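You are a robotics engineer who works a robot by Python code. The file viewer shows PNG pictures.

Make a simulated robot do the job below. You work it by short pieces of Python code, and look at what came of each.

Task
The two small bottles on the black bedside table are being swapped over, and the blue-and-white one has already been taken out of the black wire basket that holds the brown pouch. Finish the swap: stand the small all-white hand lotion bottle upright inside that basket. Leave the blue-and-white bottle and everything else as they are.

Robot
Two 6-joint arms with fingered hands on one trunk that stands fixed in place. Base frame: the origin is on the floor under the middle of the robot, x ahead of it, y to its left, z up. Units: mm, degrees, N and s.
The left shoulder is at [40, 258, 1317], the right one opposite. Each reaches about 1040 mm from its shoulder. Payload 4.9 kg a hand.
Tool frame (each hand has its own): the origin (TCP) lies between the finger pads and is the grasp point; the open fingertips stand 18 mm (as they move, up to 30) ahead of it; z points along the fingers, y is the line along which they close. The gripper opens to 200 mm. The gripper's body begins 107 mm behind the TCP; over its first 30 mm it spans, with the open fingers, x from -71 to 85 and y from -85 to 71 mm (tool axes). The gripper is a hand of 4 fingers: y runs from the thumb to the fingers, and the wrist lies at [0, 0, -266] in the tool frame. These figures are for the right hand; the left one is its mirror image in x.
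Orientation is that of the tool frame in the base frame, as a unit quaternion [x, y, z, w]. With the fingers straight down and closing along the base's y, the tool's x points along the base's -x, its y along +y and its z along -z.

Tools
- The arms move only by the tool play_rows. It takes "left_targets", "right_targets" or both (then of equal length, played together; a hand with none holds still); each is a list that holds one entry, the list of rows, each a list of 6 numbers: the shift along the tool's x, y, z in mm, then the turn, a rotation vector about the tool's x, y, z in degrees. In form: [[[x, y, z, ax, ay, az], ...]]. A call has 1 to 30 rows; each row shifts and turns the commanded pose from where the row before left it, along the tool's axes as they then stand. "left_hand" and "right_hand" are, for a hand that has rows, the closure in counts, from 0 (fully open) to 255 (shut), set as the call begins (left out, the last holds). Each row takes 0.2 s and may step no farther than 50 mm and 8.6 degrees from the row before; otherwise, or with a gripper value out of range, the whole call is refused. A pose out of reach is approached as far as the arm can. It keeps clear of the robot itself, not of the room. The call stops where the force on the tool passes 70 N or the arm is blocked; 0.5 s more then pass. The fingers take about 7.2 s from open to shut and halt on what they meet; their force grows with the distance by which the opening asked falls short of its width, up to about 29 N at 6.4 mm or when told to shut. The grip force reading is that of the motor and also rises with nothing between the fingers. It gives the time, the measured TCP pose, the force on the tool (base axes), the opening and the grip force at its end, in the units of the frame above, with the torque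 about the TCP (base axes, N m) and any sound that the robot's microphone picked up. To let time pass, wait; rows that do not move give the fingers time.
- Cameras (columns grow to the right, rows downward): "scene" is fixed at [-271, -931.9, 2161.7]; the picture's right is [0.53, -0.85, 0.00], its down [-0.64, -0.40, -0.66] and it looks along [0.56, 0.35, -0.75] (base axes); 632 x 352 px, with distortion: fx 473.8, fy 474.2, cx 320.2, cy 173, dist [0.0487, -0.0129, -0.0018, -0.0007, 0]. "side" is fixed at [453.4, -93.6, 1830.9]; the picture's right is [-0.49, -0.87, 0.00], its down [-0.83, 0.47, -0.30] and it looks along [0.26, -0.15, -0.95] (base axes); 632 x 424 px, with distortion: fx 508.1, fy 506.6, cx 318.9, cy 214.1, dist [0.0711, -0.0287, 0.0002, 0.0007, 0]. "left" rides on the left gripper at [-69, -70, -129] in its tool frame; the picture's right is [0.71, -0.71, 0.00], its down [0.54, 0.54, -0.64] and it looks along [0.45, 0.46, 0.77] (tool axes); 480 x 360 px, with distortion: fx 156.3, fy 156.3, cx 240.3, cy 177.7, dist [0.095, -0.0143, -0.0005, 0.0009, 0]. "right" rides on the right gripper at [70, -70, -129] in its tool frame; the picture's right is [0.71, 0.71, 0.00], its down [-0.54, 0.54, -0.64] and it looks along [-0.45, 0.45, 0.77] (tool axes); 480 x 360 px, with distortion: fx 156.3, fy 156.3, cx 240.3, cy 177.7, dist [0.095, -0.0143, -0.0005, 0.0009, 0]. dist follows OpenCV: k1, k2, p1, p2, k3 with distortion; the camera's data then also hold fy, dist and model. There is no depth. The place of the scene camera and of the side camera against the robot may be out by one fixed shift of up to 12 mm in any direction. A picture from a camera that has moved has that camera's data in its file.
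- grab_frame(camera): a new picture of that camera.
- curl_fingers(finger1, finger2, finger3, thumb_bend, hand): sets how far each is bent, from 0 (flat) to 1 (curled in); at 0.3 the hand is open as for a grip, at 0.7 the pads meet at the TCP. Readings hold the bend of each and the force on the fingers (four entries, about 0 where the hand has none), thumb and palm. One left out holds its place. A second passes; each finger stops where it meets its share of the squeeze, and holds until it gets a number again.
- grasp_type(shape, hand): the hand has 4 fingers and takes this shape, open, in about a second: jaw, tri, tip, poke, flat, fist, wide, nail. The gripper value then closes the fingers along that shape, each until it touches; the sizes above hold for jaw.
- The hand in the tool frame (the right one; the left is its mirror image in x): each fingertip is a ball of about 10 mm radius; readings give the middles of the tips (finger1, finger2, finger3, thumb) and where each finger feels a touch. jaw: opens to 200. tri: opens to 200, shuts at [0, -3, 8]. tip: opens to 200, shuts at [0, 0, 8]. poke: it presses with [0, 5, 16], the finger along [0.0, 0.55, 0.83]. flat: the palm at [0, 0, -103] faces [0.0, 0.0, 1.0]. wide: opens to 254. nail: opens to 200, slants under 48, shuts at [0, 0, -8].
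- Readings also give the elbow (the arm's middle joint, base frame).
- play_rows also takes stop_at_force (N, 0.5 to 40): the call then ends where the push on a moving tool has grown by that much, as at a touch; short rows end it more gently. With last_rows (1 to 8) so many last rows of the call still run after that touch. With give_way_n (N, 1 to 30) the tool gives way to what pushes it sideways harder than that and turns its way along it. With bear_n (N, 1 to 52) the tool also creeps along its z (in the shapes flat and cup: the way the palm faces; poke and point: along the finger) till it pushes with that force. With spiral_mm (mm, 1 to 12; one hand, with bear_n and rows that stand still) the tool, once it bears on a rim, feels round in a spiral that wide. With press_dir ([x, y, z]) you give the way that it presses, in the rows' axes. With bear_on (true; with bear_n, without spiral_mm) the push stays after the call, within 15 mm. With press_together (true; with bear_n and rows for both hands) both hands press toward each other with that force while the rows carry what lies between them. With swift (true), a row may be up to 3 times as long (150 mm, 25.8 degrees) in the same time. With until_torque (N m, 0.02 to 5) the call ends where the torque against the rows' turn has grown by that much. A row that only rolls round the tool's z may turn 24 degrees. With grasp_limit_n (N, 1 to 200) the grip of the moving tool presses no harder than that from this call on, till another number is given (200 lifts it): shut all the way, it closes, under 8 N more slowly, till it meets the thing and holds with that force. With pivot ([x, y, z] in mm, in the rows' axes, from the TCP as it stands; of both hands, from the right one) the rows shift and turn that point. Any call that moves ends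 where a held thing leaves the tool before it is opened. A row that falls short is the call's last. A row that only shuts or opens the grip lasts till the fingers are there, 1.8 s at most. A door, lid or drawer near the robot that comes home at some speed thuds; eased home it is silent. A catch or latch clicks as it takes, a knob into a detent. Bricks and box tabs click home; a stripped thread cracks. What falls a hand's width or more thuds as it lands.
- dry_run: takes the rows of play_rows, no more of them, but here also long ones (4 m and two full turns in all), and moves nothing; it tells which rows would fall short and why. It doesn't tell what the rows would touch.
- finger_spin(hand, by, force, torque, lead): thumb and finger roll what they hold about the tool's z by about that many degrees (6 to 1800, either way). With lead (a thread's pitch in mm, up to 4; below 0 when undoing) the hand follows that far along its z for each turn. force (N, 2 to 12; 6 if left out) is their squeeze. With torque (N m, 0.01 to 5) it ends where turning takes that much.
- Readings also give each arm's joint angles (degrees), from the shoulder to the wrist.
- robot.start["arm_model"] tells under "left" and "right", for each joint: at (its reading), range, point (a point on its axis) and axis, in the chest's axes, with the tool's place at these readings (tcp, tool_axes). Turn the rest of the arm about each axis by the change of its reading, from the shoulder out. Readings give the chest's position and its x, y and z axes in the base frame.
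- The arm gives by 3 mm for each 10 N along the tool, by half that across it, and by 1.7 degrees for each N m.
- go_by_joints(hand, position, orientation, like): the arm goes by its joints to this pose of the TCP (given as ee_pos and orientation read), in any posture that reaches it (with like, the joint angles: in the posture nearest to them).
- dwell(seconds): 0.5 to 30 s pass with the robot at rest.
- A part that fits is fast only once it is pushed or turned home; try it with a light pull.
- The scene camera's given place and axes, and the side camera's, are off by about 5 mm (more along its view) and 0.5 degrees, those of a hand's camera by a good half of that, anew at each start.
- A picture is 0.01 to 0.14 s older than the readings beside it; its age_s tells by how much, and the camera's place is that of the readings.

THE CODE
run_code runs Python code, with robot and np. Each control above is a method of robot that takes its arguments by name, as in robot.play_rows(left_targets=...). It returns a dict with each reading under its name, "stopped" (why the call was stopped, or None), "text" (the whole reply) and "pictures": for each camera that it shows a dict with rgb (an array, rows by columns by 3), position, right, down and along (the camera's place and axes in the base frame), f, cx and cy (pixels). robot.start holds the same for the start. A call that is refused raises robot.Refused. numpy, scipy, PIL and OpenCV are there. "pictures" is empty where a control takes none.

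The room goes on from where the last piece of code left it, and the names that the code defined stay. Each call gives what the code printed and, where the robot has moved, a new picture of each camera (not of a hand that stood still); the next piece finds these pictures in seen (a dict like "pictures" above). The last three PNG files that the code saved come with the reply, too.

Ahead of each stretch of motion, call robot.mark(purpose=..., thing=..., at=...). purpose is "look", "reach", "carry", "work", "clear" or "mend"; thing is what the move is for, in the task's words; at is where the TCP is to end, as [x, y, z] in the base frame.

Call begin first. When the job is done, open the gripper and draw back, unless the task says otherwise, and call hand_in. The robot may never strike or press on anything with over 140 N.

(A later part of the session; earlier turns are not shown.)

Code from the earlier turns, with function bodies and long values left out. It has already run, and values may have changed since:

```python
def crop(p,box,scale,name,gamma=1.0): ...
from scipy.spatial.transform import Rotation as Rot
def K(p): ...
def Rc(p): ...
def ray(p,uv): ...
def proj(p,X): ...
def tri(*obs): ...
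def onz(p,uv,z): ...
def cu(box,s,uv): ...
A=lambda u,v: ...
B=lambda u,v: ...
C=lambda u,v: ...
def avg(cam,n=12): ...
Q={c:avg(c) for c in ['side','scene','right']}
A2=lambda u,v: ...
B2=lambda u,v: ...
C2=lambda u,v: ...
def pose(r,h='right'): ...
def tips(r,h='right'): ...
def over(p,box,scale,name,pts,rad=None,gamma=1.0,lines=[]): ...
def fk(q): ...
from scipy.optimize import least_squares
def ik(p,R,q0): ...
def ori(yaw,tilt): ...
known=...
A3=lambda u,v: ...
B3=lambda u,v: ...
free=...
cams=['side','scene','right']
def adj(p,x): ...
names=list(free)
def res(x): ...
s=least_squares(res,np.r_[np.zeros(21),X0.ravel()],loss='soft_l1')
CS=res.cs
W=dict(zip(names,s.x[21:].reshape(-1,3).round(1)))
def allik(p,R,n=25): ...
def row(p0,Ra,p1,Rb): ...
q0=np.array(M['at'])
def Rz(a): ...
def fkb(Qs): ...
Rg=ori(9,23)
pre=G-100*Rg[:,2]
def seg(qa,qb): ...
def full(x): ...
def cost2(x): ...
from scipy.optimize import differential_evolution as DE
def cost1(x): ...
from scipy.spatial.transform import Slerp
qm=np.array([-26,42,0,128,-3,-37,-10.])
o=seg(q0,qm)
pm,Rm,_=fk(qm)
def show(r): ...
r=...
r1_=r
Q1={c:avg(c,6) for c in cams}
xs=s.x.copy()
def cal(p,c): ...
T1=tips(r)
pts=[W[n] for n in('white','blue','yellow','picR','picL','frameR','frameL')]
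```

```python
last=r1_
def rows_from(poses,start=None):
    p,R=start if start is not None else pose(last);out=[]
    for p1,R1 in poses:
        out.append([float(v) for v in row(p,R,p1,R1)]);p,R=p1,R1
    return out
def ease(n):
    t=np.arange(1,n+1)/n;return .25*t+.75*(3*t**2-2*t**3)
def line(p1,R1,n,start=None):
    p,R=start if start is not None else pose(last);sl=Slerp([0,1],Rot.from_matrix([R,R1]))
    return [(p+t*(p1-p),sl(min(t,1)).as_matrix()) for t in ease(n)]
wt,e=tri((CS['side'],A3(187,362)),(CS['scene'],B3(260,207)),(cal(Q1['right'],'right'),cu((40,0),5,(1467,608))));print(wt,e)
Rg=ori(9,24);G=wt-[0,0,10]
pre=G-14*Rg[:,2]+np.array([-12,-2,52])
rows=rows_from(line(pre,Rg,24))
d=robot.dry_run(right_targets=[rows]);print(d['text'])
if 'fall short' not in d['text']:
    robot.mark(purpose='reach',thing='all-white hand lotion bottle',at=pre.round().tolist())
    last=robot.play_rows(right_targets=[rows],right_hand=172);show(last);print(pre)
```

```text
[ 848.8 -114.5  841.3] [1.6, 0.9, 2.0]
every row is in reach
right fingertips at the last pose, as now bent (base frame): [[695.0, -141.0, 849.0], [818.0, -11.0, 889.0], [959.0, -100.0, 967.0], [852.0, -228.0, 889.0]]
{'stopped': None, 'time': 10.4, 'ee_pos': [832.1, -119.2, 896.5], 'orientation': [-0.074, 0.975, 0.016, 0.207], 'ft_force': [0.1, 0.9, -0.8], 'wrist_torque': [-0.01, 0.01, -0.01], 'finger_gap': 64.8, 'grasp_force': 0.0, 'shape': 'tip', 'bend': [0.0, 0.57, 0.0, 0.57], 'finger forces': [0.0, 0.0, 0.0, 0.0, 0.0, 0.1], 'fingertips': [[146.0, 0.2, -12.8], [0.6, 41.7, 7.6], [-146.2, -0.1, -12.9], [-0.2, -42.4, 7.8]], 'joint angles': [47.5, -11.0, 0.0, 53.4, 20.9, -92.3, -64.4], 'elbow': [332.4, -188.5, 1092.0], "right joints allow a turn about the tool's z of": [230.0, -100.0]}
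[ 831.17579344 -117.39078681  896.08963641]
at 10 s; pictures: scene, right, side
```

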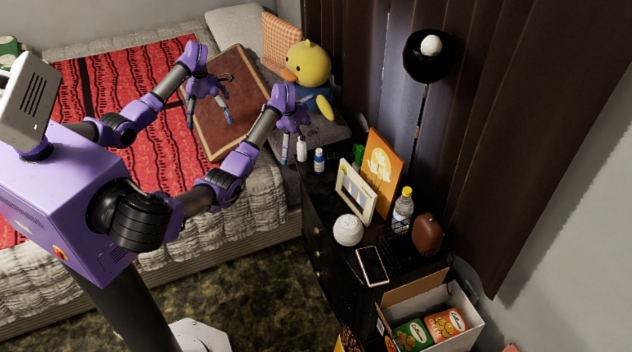

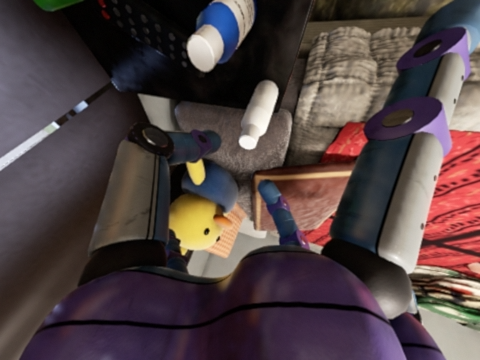

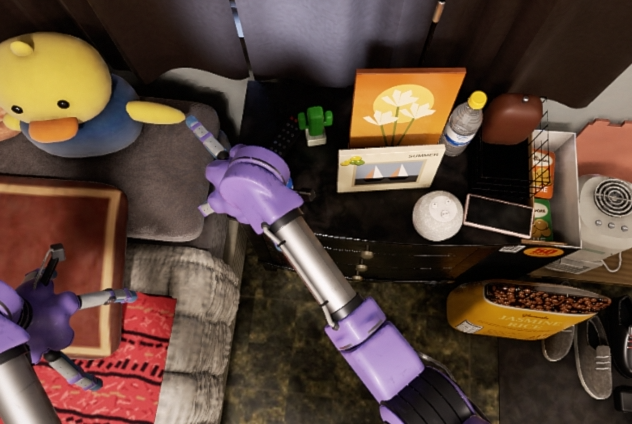

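```python
r2_=last
Q2={c:avg(c,8) for c in cams}
def circ(c,r): 
    a=np.linspace(0,2*np.pi,40);return np.array(c)+np.c_[r*np.cos(a),r*np.sin(a),0*a]
def bottle(t,h=118): return [circ(t,12),circ(t-[0,0,19],12),circ(t-[0,0,32],18.5),circ(t-[0,0,h],18.5)]
over(cal(Q2['right'],'right'),(160,0,320,220),6,'a.png',list(tips(last)[[1,3]]),10,1.3,bottle(wt)+[circ(W['blue'],12)])
over(cal(Q2['right'],'right'),(220,70,300,160),12,'b.png',[wt],None,1.8);
```

```text
at 10 s; pictures: a.png, b.png
```

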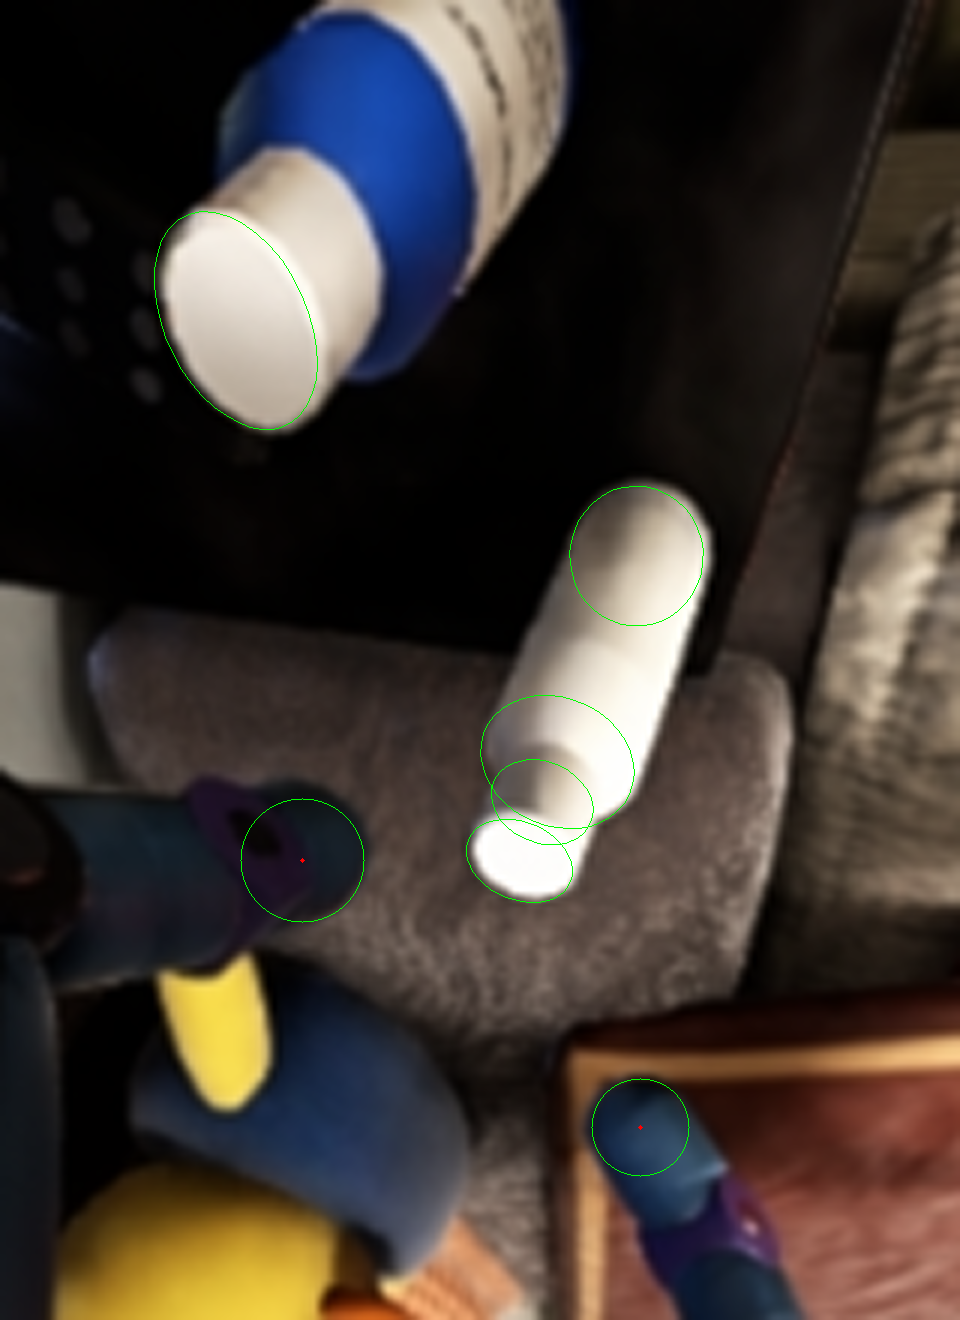

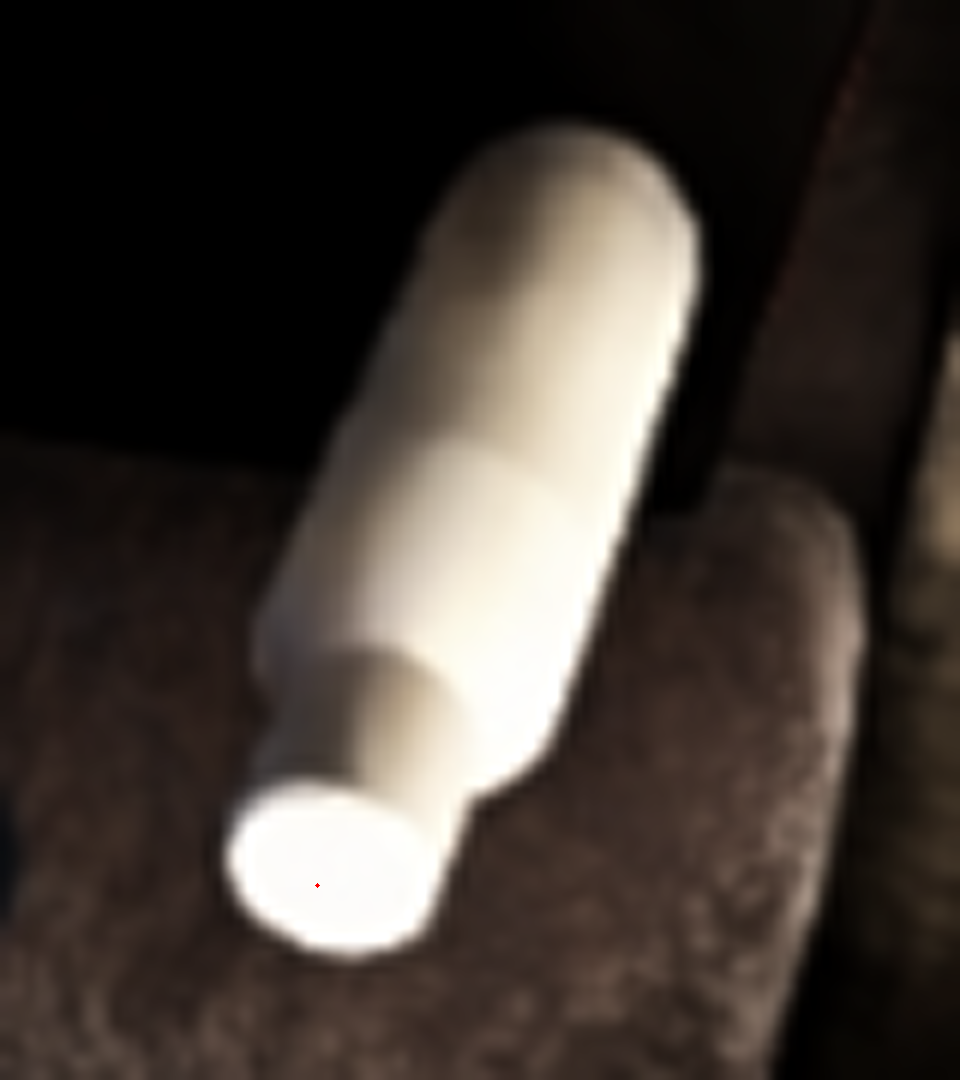

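```python
V={'side':Q['side'],'scene':Q['scene'],'right':Q['right'],'r1':Q1['right'],'r2':Q2['right']}
f1=lambda u,v:('r1',cu((40,0),5,(u,v)));f2=lambda u,v:('r2',cu((160,0),6,(u,v)))
free['white']+=[f1(1468,609),('r2',cu((220,70),12,(333,868)))]
free['blue']+=[f1(1346,526),f2(245,320)]
free['yellow']+=[f1(158,140)]
free['frameL']+=[f1(1108,505)];free['frameR']+=[f1(521,88)];free['picL']+=[f1(848,688)]
known2=known+[f2(305,850)+(tips(r2_)[3],),f2(640,1126)+(tips(r2_)[1],)]
def res(x):
    global xs;xs=x
    cs={k:cal(v,k if k in cams else 'right') for k,v in V.items()}
    r=[x[:3]/5,x[3:6]/.4,x[6:9]/5,x[9:12]/.4,x[12:15]/2.5,x[15:18]/.25,x[18:21]/6]
    for c,uv,X in known2:r.append((proj(cs[c],X)[0]-uv)/1.3)
    for n,X in zip(names,x[21:].reshape(-1,3)):
        for c,uv in free[n]:r.append((proj(cs[c],X)[0]-uv)/(3 if n in('pole','frameL','frameR') else .4 if n in('white','blue') else .8))
    res.cs=cs
    return np.concatenate(r)
s=least_squares(res,s.x,loss='soft_l1');rr=res(s.x);CS=res.cs
print(s.x[:21].round(2),np.abs(rr).max(),rr.std())
W=dict(zip(names,s.x[21:].reshape(-1,3).round(1)))
for n in W:print(n,W[n])
wt=W['white'];assert np.linalg.norm(wt-[848,-114,840])<5
G=wt-[0,0,11];gp=G-8*Rg[:,2]
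mid=gp+[-2,0,22]
p,R=pose(last)
ps=[((1-t)**2*p+2*t*(1-t)*(gp+[0,0,30])+t*t*gp,Rg) for t in ease(8)]
robot.mark(purpose='reach',thing='all-white hand lotion bottle',at=gp.round().tolist())
last=robot.play_rows(right_targets=[rows_from(ps)],right_hand=190);show(last);print(gp)
Q3={c:avg(c,6) for c in cams}
over(cal(Q3['right'],'right'),(170,70,330,230),6,'a.png',list(tips(last)[[1,3]]),10,1.3,bottle(wt,120)+[tips(last)[[1,3]]]);
```

```text
[-1.81 -2.34  1.06  0.33  0.33 -0.05  3.06  6.51  0.53  0.6  -0.16  0.13
 -0.06 -1.26  2.26 -0.02  0.25  0.17  1.34  2.97  2.43] 2.823447768100351 0.5187345088548024
white [ 848.2 -113.9  839.5]
blue [ 827.1 -211.3  840.3]
yellow [ 747.3 -614.5  938. ]
ph1 [ 621.4 -576.2  728.5]
ph2 [ 568.4 -529.1  729.3]
ph3 [ 471.2 -635.3  728.3]
ph4 [ 522.2 -681.7  729.3]
knob [ 713.1 -724.8  886.9]
picR [ 780.3 -580.1 1021.9]
picL [ 876.2 -405.3 1020.7]
frameR [ 708.  -523.2  886.8]
frameL [ 802.6 -330.6  885.5]
NL [ 624.7 -579.5  824.6]
NR [ 546.2 -696.6  820.7]
pole [ 876.8 -568.9 1072.7]
{'stopped': None, 'time': 12.4, 'ee_pos': [843.9, -114.4, 835.8], 'orientation': [-0.078, 0.975, 0.018, 0.208], 'ft_force': [0.3, -0.3, -0.5], 'wrist_torque': [-0.02, 0.01, -0.01], 'finger_gap': 50.5, 'grasp_force': 0.0, 'shape': 'tip', 'bend': [0.0, 0.6, 0.0, 0.6], 'finger forces': [0.0, 0.0, 0.1, 0.0, 0.1, 0.0], 'fingertips': [[146.5, -0.2, -14.2], [0.2, 34.7, 7.3], [-146.9, 0.5, -14.4], [0.6, -34.4, 7.8]], 'joint angles': [50.5, -10.3, 0.0, 39.4, 16.3, -78.3, -69.1], 'elbow': [342.2, -190.8, 1107.5], "right joints allow a turn about the tool's z of": [240.0, -100.0]}
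[ 844.98616768 -114.40902103  835.80836366]
at 12 s; pictures: scene, right, side, a.png
```

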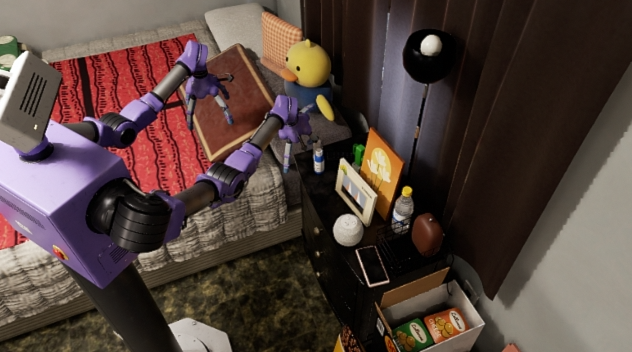

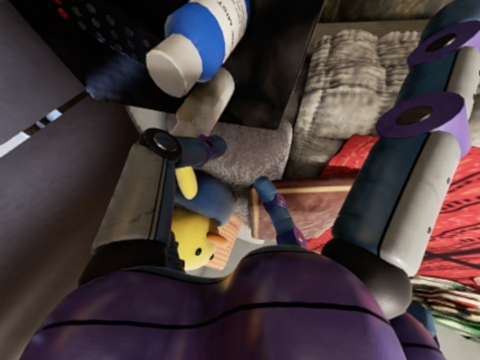

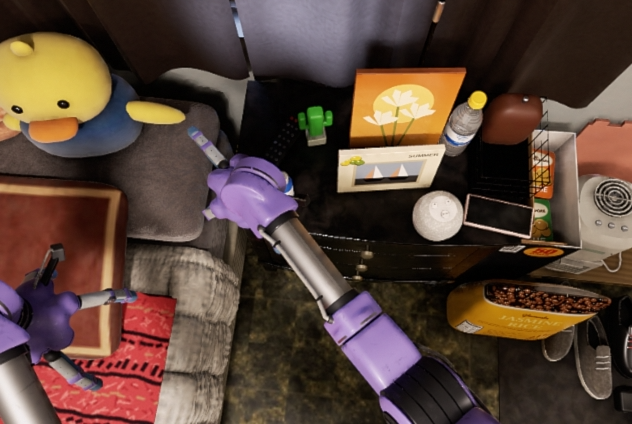

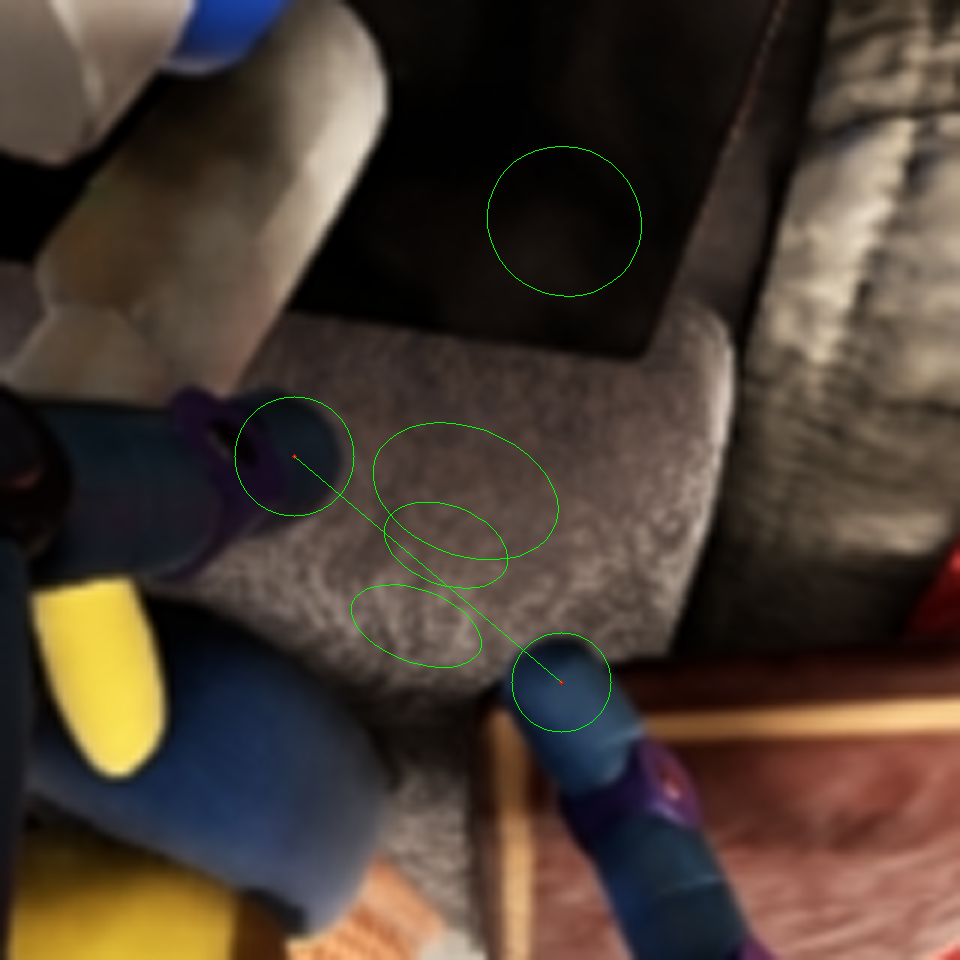

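```python
r3_=last
print(last['text'])
over(cal(Q3['right'],'right'),(120,0,290,180),7,'a.png',[],None,0.7,[circ(W['blue'],12)]);
over(cal(Q3['scene'],'scene'),(280,110,350,185),14,'b.png',[wt,W['blue']],None,0.7);
over(cal(Q3['side'],'side'),(230,110,330,220),10,'c.png',[wt,W['blue']],None,0.7);
```

```text
time: 12.4
left_ee_pos: [735.9, 258.7, 893.4]
left_orientation: [-0.001, 1.0, -0.001, 0.001]
left_ft_force: [0.3, -0.2, -0.6]
left_wrist_torque: [0.03, 0.0, -0.02]
left_finger_gap: 199.9
left_grasp_force: 0.0
left_shape: jaw
left_bend: [0.3, 0.3, 0.3, 0.3]
left_finger forces: [0.0, 0.0, 0.0, 0.0, 0.1, 0.0]
left_fingertips: [[-110.1, -0.1, 6.8], [0.4, 109.2, 7.9], [110.0, 0.0, 8.4], [-0.1, -110.2, 7.2]]
left_joint angles: [48.7, 0.0, 0.0, 55.3, 132.5, 130.9, -137.5]
left_elbow: [342.9, 258.1, 1097.8]
right_ee_pos: [843.9, -114.4, 835.8]
right_orientation: [-0.078, 0.975, 0.018, 0.208]
right_ft_force: [0.3, -0.3, -0.5]
right_wrist_torque: [-0.02, 0.01, -0.01]
right_finger_gap: 50.5
right_grasp_force: 0.0
right_shape: tip
right_bend: [0.0, 0.6, 0.0, 0.6]
right_finger forces: [0.0, 0.0, 0.1, 0.0, 0.1, 0.0]
right_fingertips: [[146.5, -0.2, -14.2], [0.2, 34.7, 7.3], [-146.9, 0.5, -14.4], [0.6, -34.4, 7.8]]
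right_joint angles: [50.5, -10.3, 0.0, 39.4, 16.3, -78.3, -69.1]
right_elbow: [342.2, -190.8, 1107.5]
right joints allow a turn about the tool's z of: [240.0, -100.0]
chest position: [-0.3, -0.1, 1316.9]
chest axes: [[1.0, 0.0, 0.0001], [0.0, 1.0, 0.0], [-0.0001, 0.0, 1.0]]
at 12 s; pictures: a.png, b.png, c.png
```

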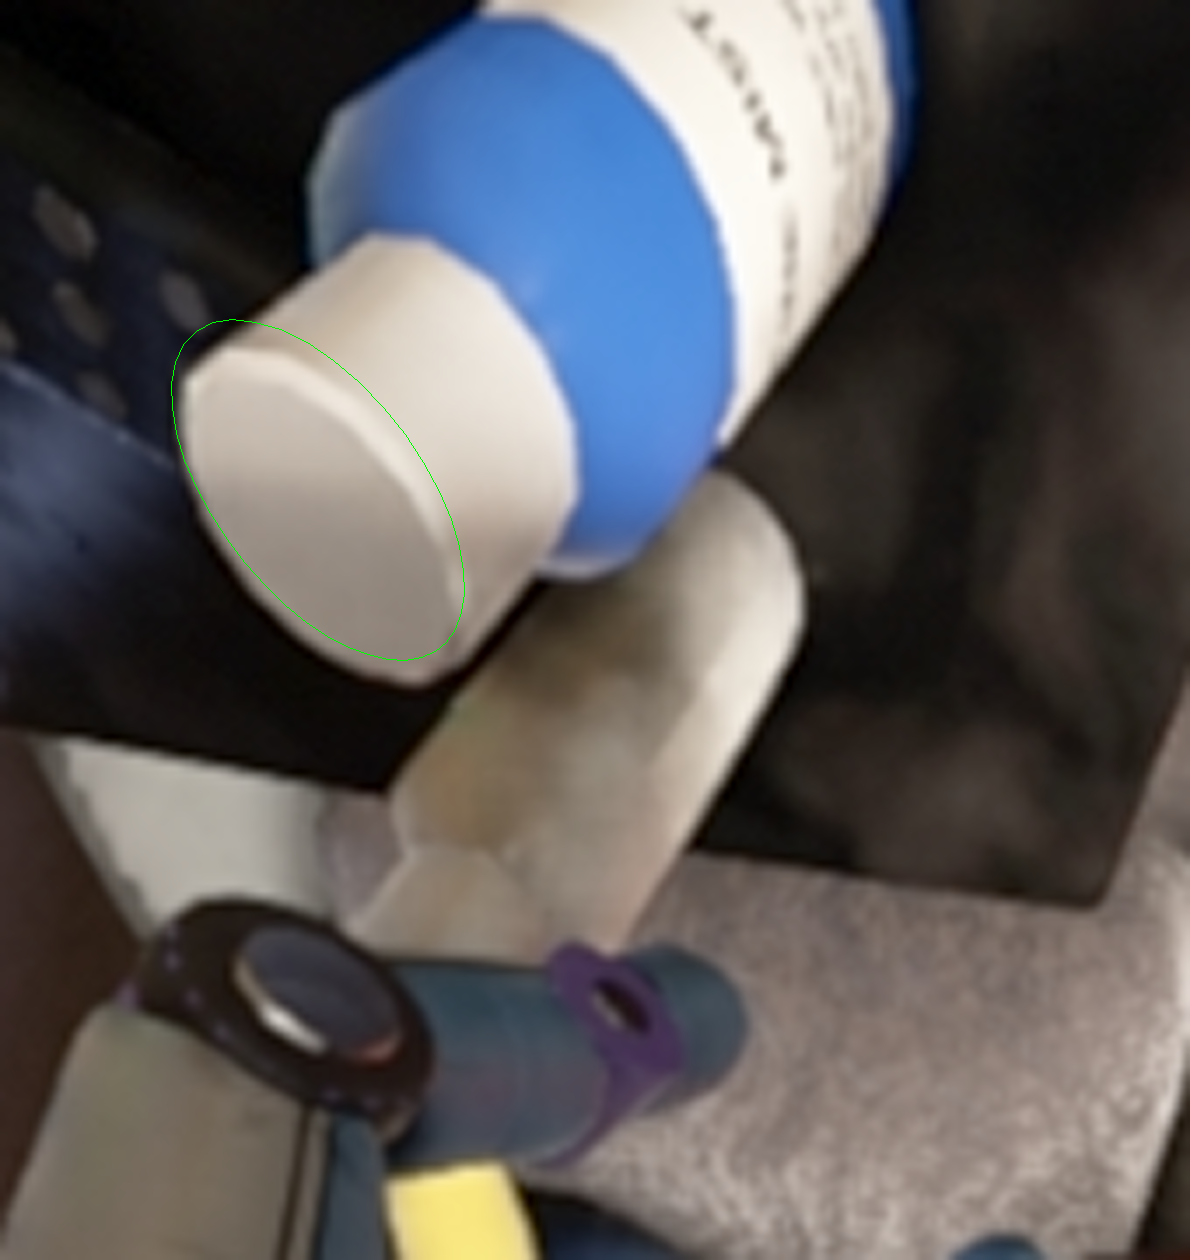

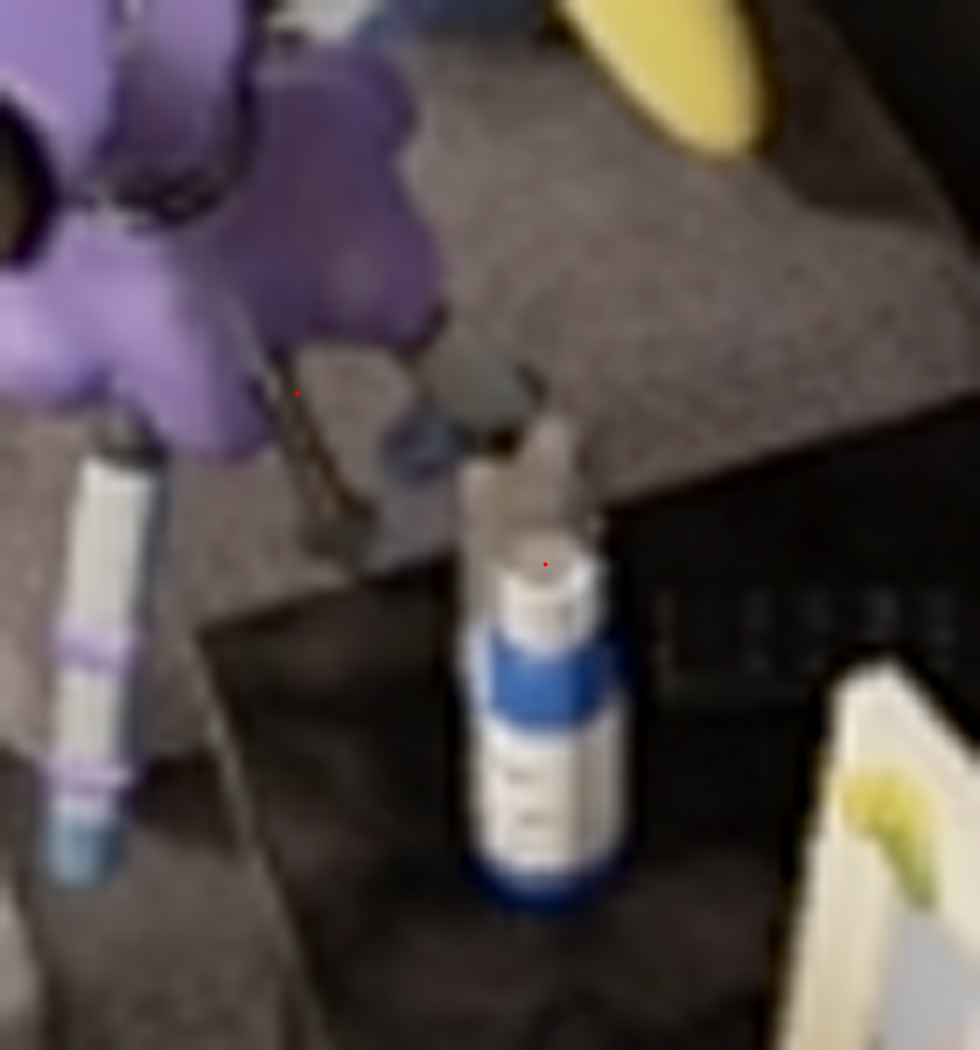

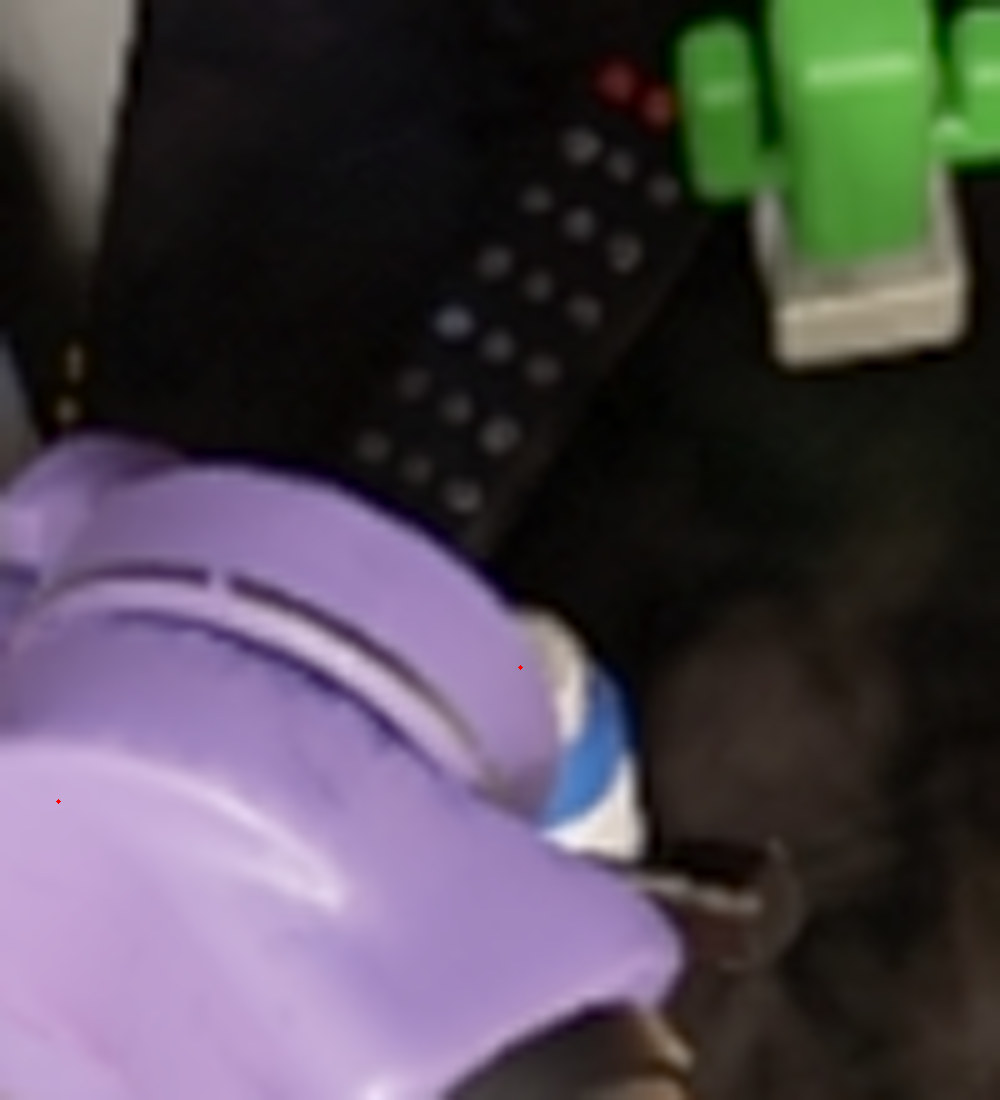

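```python
h3=cal(Q3['right'],'right')
b=onz(h3,cu((120,0),7,(700,585)),720);print(b)
print(onz(CS['scene'],cu((280,110),14,(530,425)),839.5))
wn=np.r_[b[:2],839.5]
over(h3,(120,0,290,180),7,'a.png',[],None,0.7,bottle(wn,119.5));
over(cal(Q3['scene'],'scene'),(280,110,350,185),14,'b.png',[],None,0.7,bottle(wn,119.5));
print(np.linalg.norm(wn-W['blue']),tips(last))
print('cactus',tri((CS['side'],A(575,208)[1]),(CS['scene'],cu((270,130),9,(815,155)))))
```

```text
[ 883.8 -171.1  720. ]
[ 872.5 -177.6  839.5]
69.50949575417731 [[ 706.16863092 -136.7357021   788.94793086]
 [ 841.12318251  -79.68054298  829.14653558]
 [ 970.4276094   -93.64161314  908.92368587]
 [ 851.98824199 -147.91928397  828.34359715]]
cactus (array([ 922.8, -344.1,  845.8]), [0.1, 0.1])
at 12 s; pictures: a.png, b.png
```

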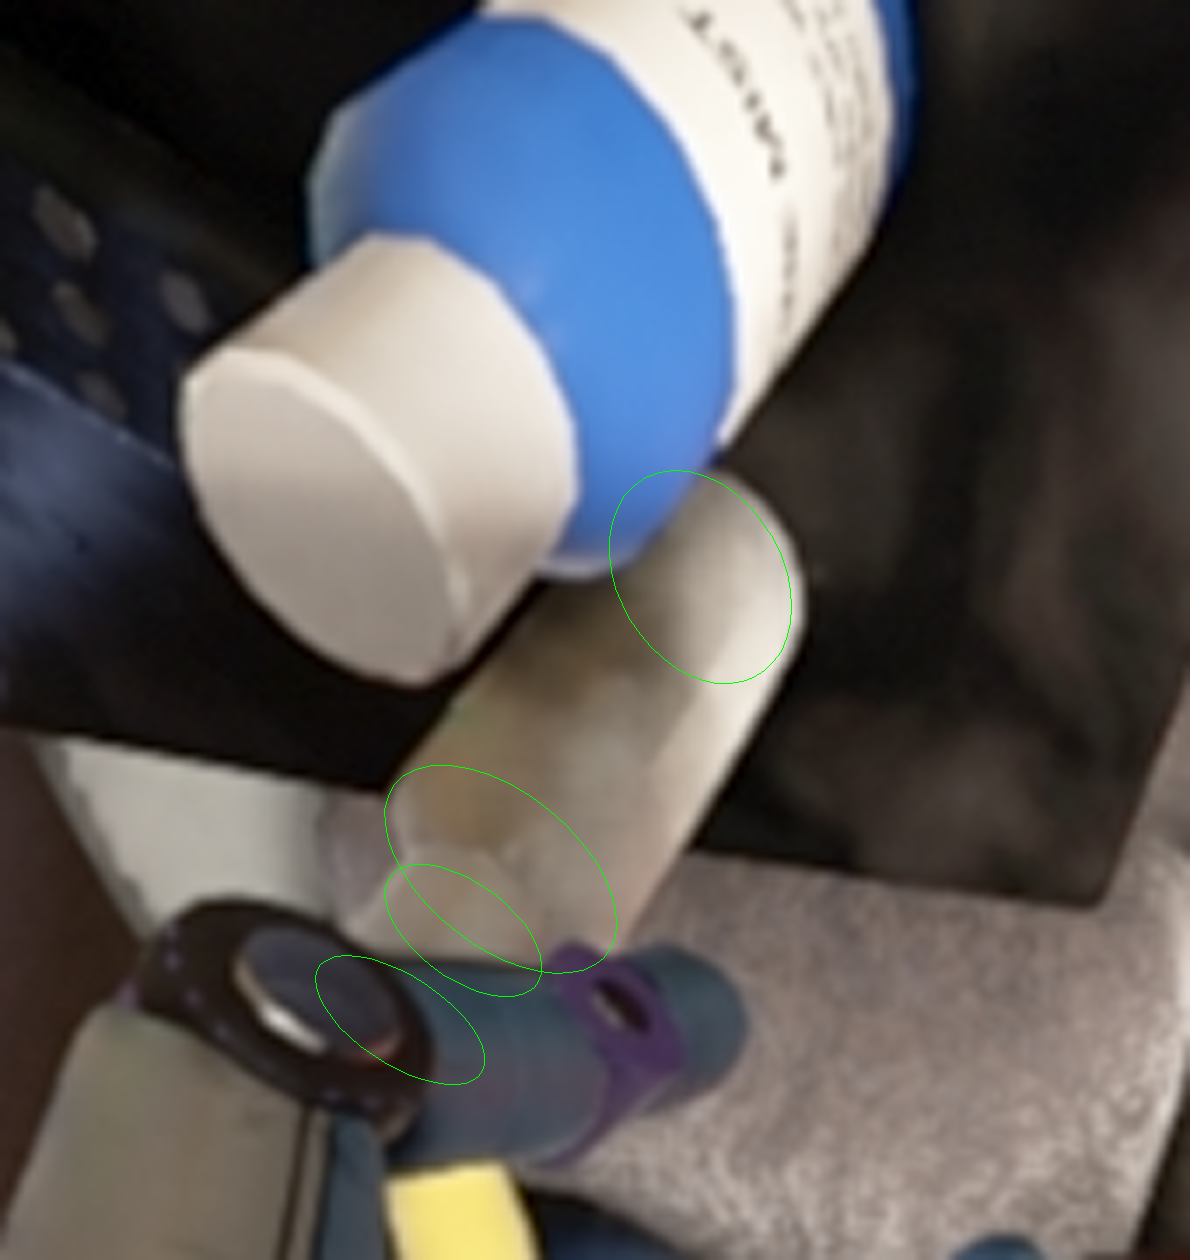

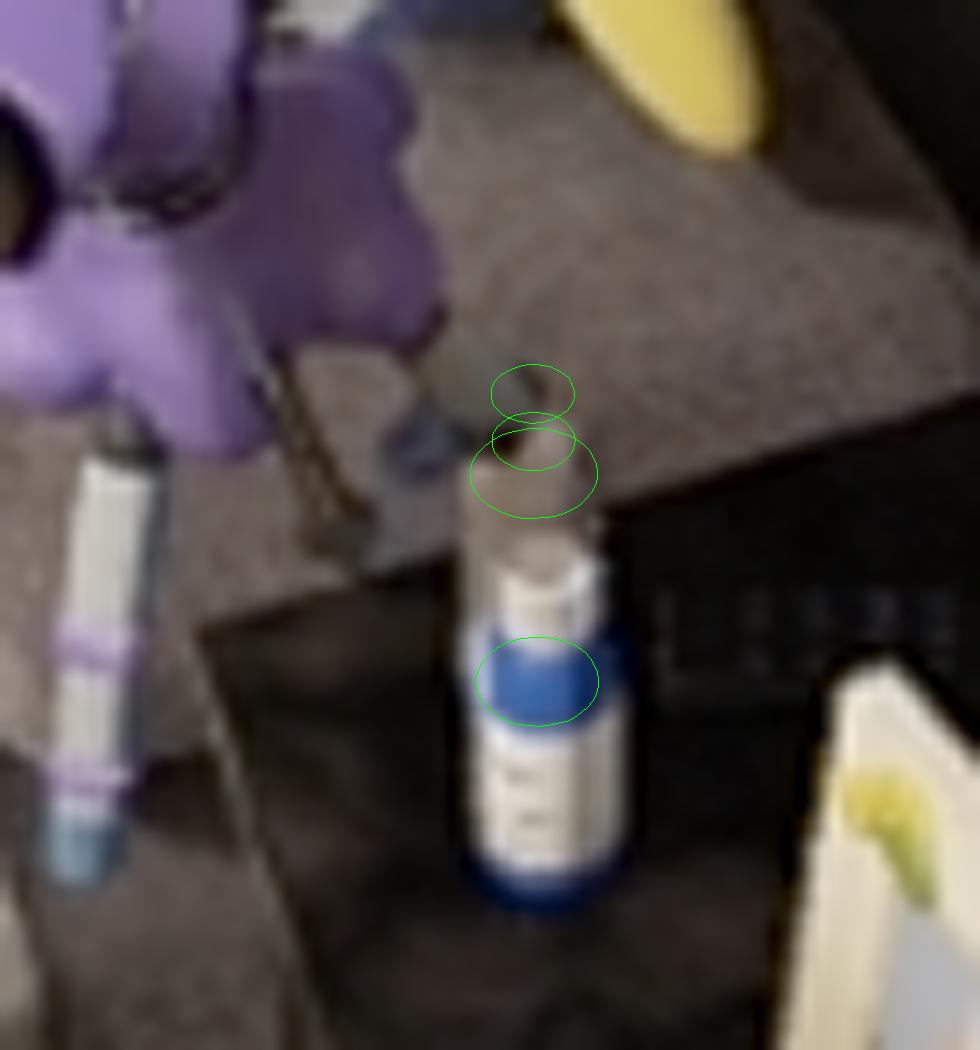

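```python
from scipy.special import comb
def bez(cp,t):
    n=len(cp)-1;return sum(comb(n,i)*t**i*(1-t)**(n-i)*np.array(c,float) for i,c in enumerate(cp))
wn=np.array([880,-170,839.5]);Rg=ori(3,27)
gp=wn-[0,0,11]-8*Rg[:,2];print(ik(gp,Rg,last['right_joint angles']))
hov=gp+[-3,0,38]
p,R=pose(last);sl=Slerp([0,1],Rot.from_matrix([R,Rg]))
cp=[p,p+[-3,2,35],p+[-3,2,58],hov+[-8,10,10],hov]
ps=[(bez(cp,t),sl(min(1,t*t)).as_matrix()) for t in ease(12)]
for a,b in ps:
    th=a+b@[0,-36,8];print(th.round(),round(np.hypot(max(0,np.linalg.norm((th-wn)[:2])-12),max(0,th[2]-wn[2]))-10))
rows=rows_from(ps);d=robot.dry_run(right_targets=[rows]);print(d['text']);assert 'fall short' not in d['text']
robot.mark(purpose='mend',thing='all-white hand lotion bottle',at=hov.round().tolist())
last=robot.play_rows(right_targets=[rows]);show(last)
Q4={c:avg(c,6) for c in cams};h4=cal(Q4['right'],'right')
over(h4,(190,70,310,200),8,'a.png',list(tips(last)[[1,3]]),10,1.1,bottle(wn,119.5));
```

```text
(array([ 55.2267388 ,  -6.40240199,   0.        ,  30.64386784,
        14.12198534, -69.41927617, -67.95761987]), np.float64(6.861893342012514e-13))
[ 852. -149.  833.] 13
[ 852. -149.  841.] 13
[ 852. -149.  851.] 16
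[ 852. -151.  860.] 20
[ 854. -156.  868.] 24
[ 857. -163.  873.] 26
[ 862. -173.  875.] 27
[ 867. -184.  875.] 26
[ 872. -193.  873.] 26
[ 876. -200.  870.] 26
[ 878. -204.  868.] 26
[ 879. -206.  866.] 26
every row is in reach
right fingertips at the last pose, as now bent (base frame): [[737.0, -178.0, 820.0], [876.0, -135.0, 866.0], [998.0, -164.0, 952.0], [880.0, -205.0, 867.0]]
{'stopped': None, 'time': 15.3, 'ee_pos': [874.0, -170.8, 873.3], 'orientation': [-0.026, 0.972, 0.003, 0.234], 'ft_force': [-0.3, 0.1, 0.3], 'wrist_torque': [0.03, -0.01, -0.01], 'finger_gap': 50.5, 'grasp_force': 0.0, 'shape': 'tip', 'bend': [0.0, 0.6, 0.0, 0.6], 'finger forces': [0.1, 0.0, 0.0, 0.0, 0.1, 0.0], 'fingertips': [[146.2, 0.3, -14.3], [0.2, 34.7, 7.3], [-145.6, 0.1, -13.5], [0.6, -34.4, 7.8]], 'joint angles': [53.3, -6.8, 0.0, 39.6, 16.7, -78.2, -65.5], 'elbow': [357.5, -214.2, 1123.0], "right joints allow a turn about the tool's z of": [230.0, -100.0]}
at 15 s; pictures: scene, right, side, a.png
```

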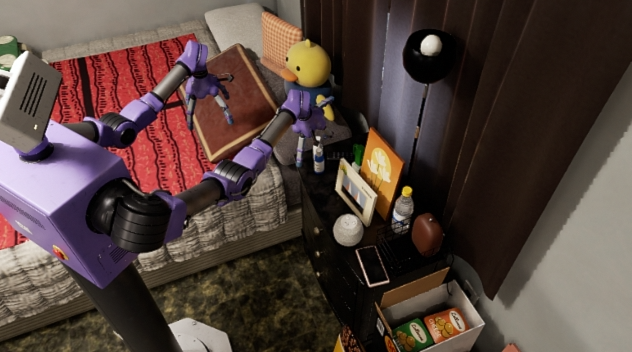

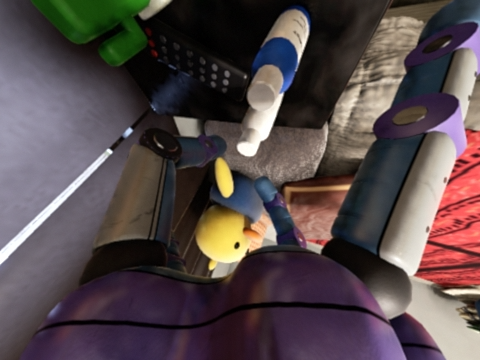

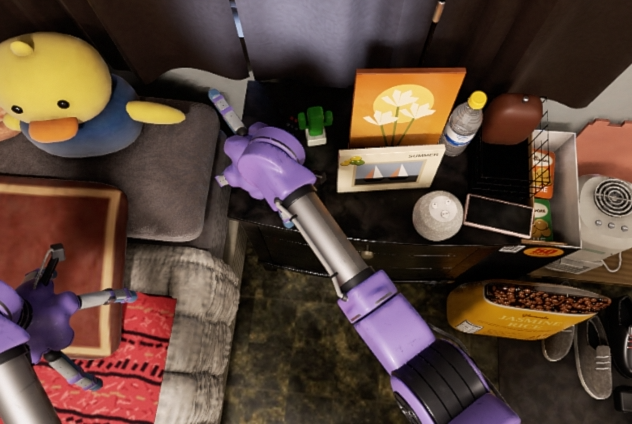

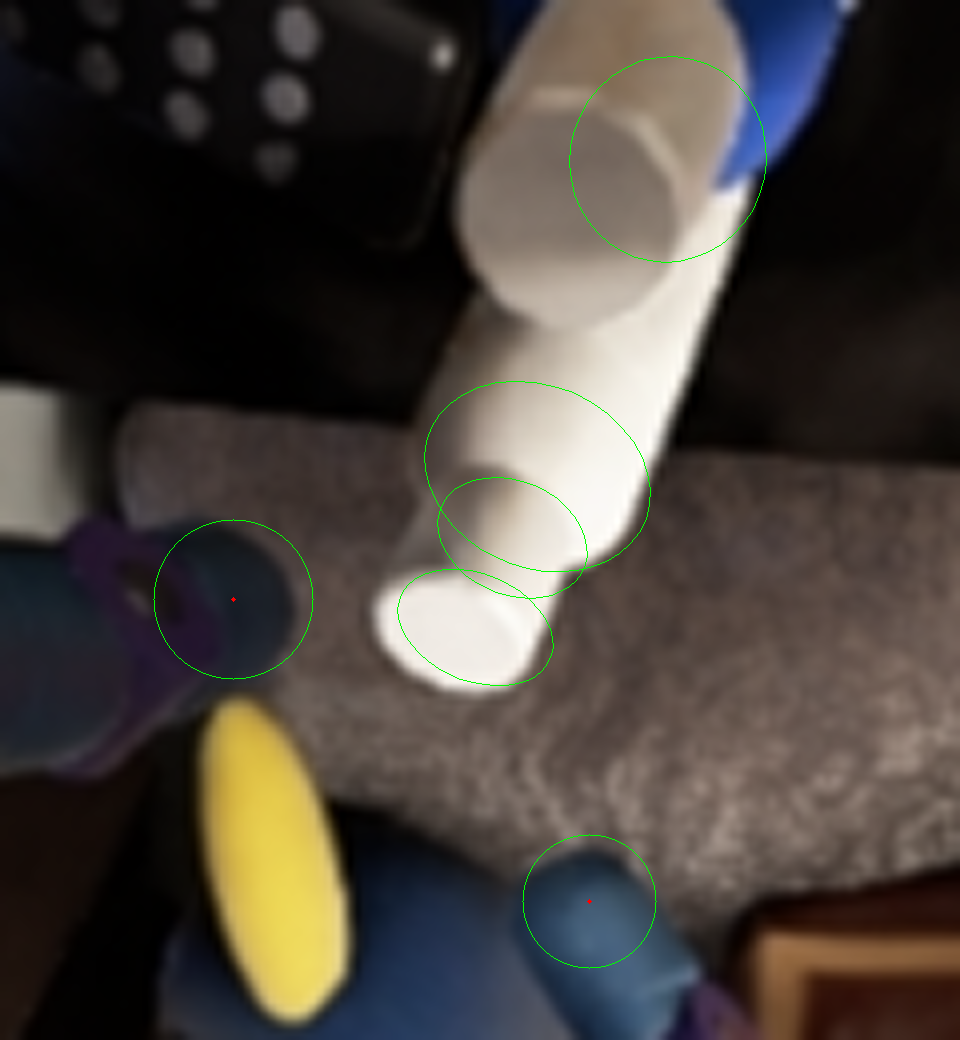

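```python
r4_=last
a=onz(h4,cu((190,70),8,(455,630)),840);b=onz(h4,cu((190,70),8,(463,621)),840);print(a,b, onz(h4,cu((190,70),8,(568,215)),841))
wn=(a+b)/2;assert np.linalg.norm(wn-[880,-170,840])<5
gp=wn-[0,0,11]-8*Rg[:,2]
robot.mark(purpose='reach',thing='all-white hand lotion bottle',at=gp.round().tolist())
last=robot.play_rows(right_targets=[rows_from(line(gp+[.6,0,0],Rg,6))]);show(last);print(gp)
Q5={c:avg(c,4) for c in ['right']};h5=cal(Q5['right'],'right')
over(h5,(190,70,310,210),8,'a.png',list(tips(last)[[1,3]]),10,1.1,bottle(wn,119.5)+[tips(last)[[1,3]]]);
```

```text
[ 882.3 -171.6  840. ] [ 879.8 -172.5  840. ] [ 829.1 -211.1  841. ]
{'stopped': None, 'time': 17.0, 'ee_pos': [878.9, -171.4, 836.7], 'orientation': [-0.025, 0.973, 0.006, 0.231], 'ft_force': [-1.6, 0.1, 0.4], 'wrist_torque': [-0.02, 0.03, -0.01], 'finger_gap': 50.5, 'grasp_force': 0.0, 'shape': 'tip', 'bend': [0.0, 0.6, 0.0, 0.6], 'finger forces': [0.0, 0.0, 0.0, 0.0, 0.1, 0.1], 'fingertips': [[146.2, 0.3, -14.3], [0.2, 34.7, 7.3], [-145.6, 0.1, -13.5], [0.6, -34.4, 7.8]], 'joint angles': [56.4, -6.2, 0.0, 28.8, 14.3, -68.9, -68.2], 'elbow': [369.9, -216.8, 1140.1], "right joints allow a turn about the tool's z of": [240.0, -100.0]}
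[ 877.42305343 -172.24008022  836.12805219]
at 17 s; pictures: scene, right, side, a.png
```

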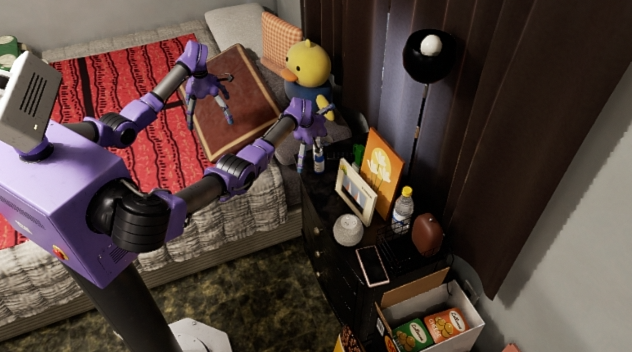

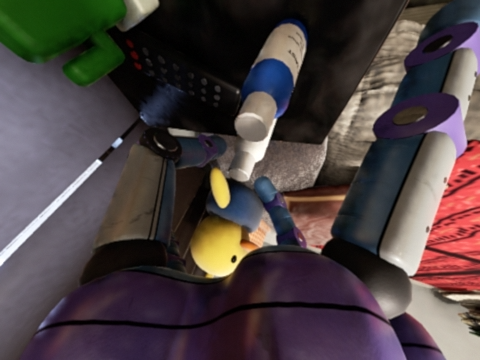

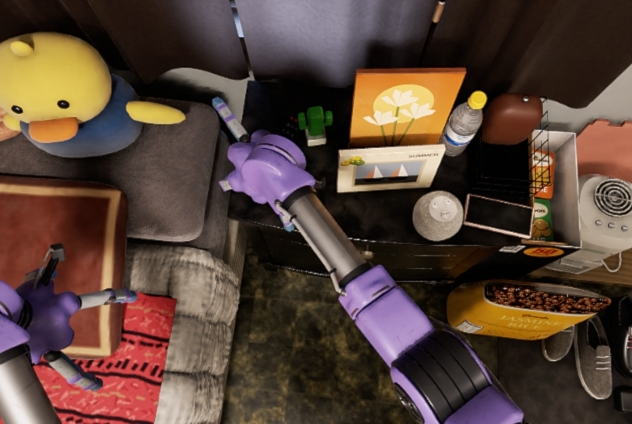

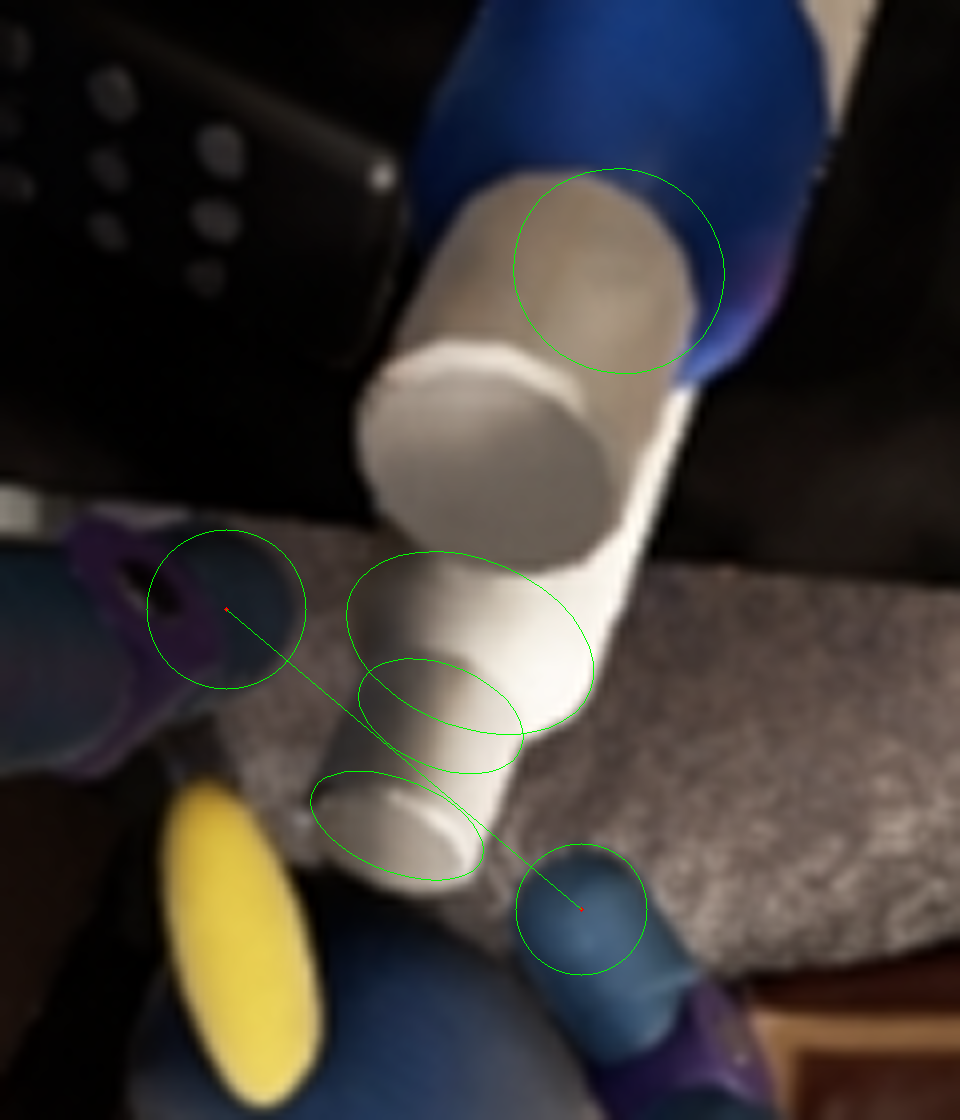

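```python
print(tri((h4,cu((190,70),8,(455,630))),(h5,cu((190,70),8,(395,836)))),tips(last)[[1,3]].mean(0))
robot.mark(purpose='reach',thing='all-white hand lotion bottle',at=gp.round().tolist())
last=robot.play_rows(right_targets=[[[0]*6]],right_hand=255,grasp_limit_n=14);show(last)
Q6={c:avg(c,4) for c in ['right']};h6=cal(Q6['right'],'right')
over(h6,(190,70,310,210),8,'a.png',list(tips(last)[[1,3]]),10,0.8,bottle(wn,119.5));
```

```text
(array([ 880.4, -172.4,  841.6]), [0.3, 0.3]) [ 881.92455996 -171.09331087  829.77591314]
{'stopped': None, 'time': 19.0, 'ee_pos': [877.8, -171.2, 835.0], 'orientation': [-0.024, 0.972, 0.006, 0.232], 'ft_force': [-0.1, -0.2, 0.7], 'mean force': [0.16, -0.18, 0.09], 'wrist_torque': [-0.01, 0.0, 0.0], 'finger_gap': 18.8, 'grasp_force': 14.1, 'shape': 'tip', 'bend': [0.13, 0.66, 0.13, 0.66], 'finger forces': [0.0, 13.0, 0.0, 0.1, 13.0, 0.0], 'fingertips': [[134.1, -0.2, -3.5], [0.2, 18.9, 7.8], [-134.9, 0.0, -3.8], [-0.4, -19.0, 8.3]], 'touch': [None, [0.2, 12.3, 7.3], None, [0.4, -12.7, 8.5]], 'joint angles': [56.3, -6.2, 0.0, 28.9, 14.3, -68.9, -68.2], 'elbow': [367.9, -218.2, 1137.0], "right joints allow a turn about the tool's z of": [240.0, -100.0]}
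at 19 s; pictures: scene, right, side, a.png
```

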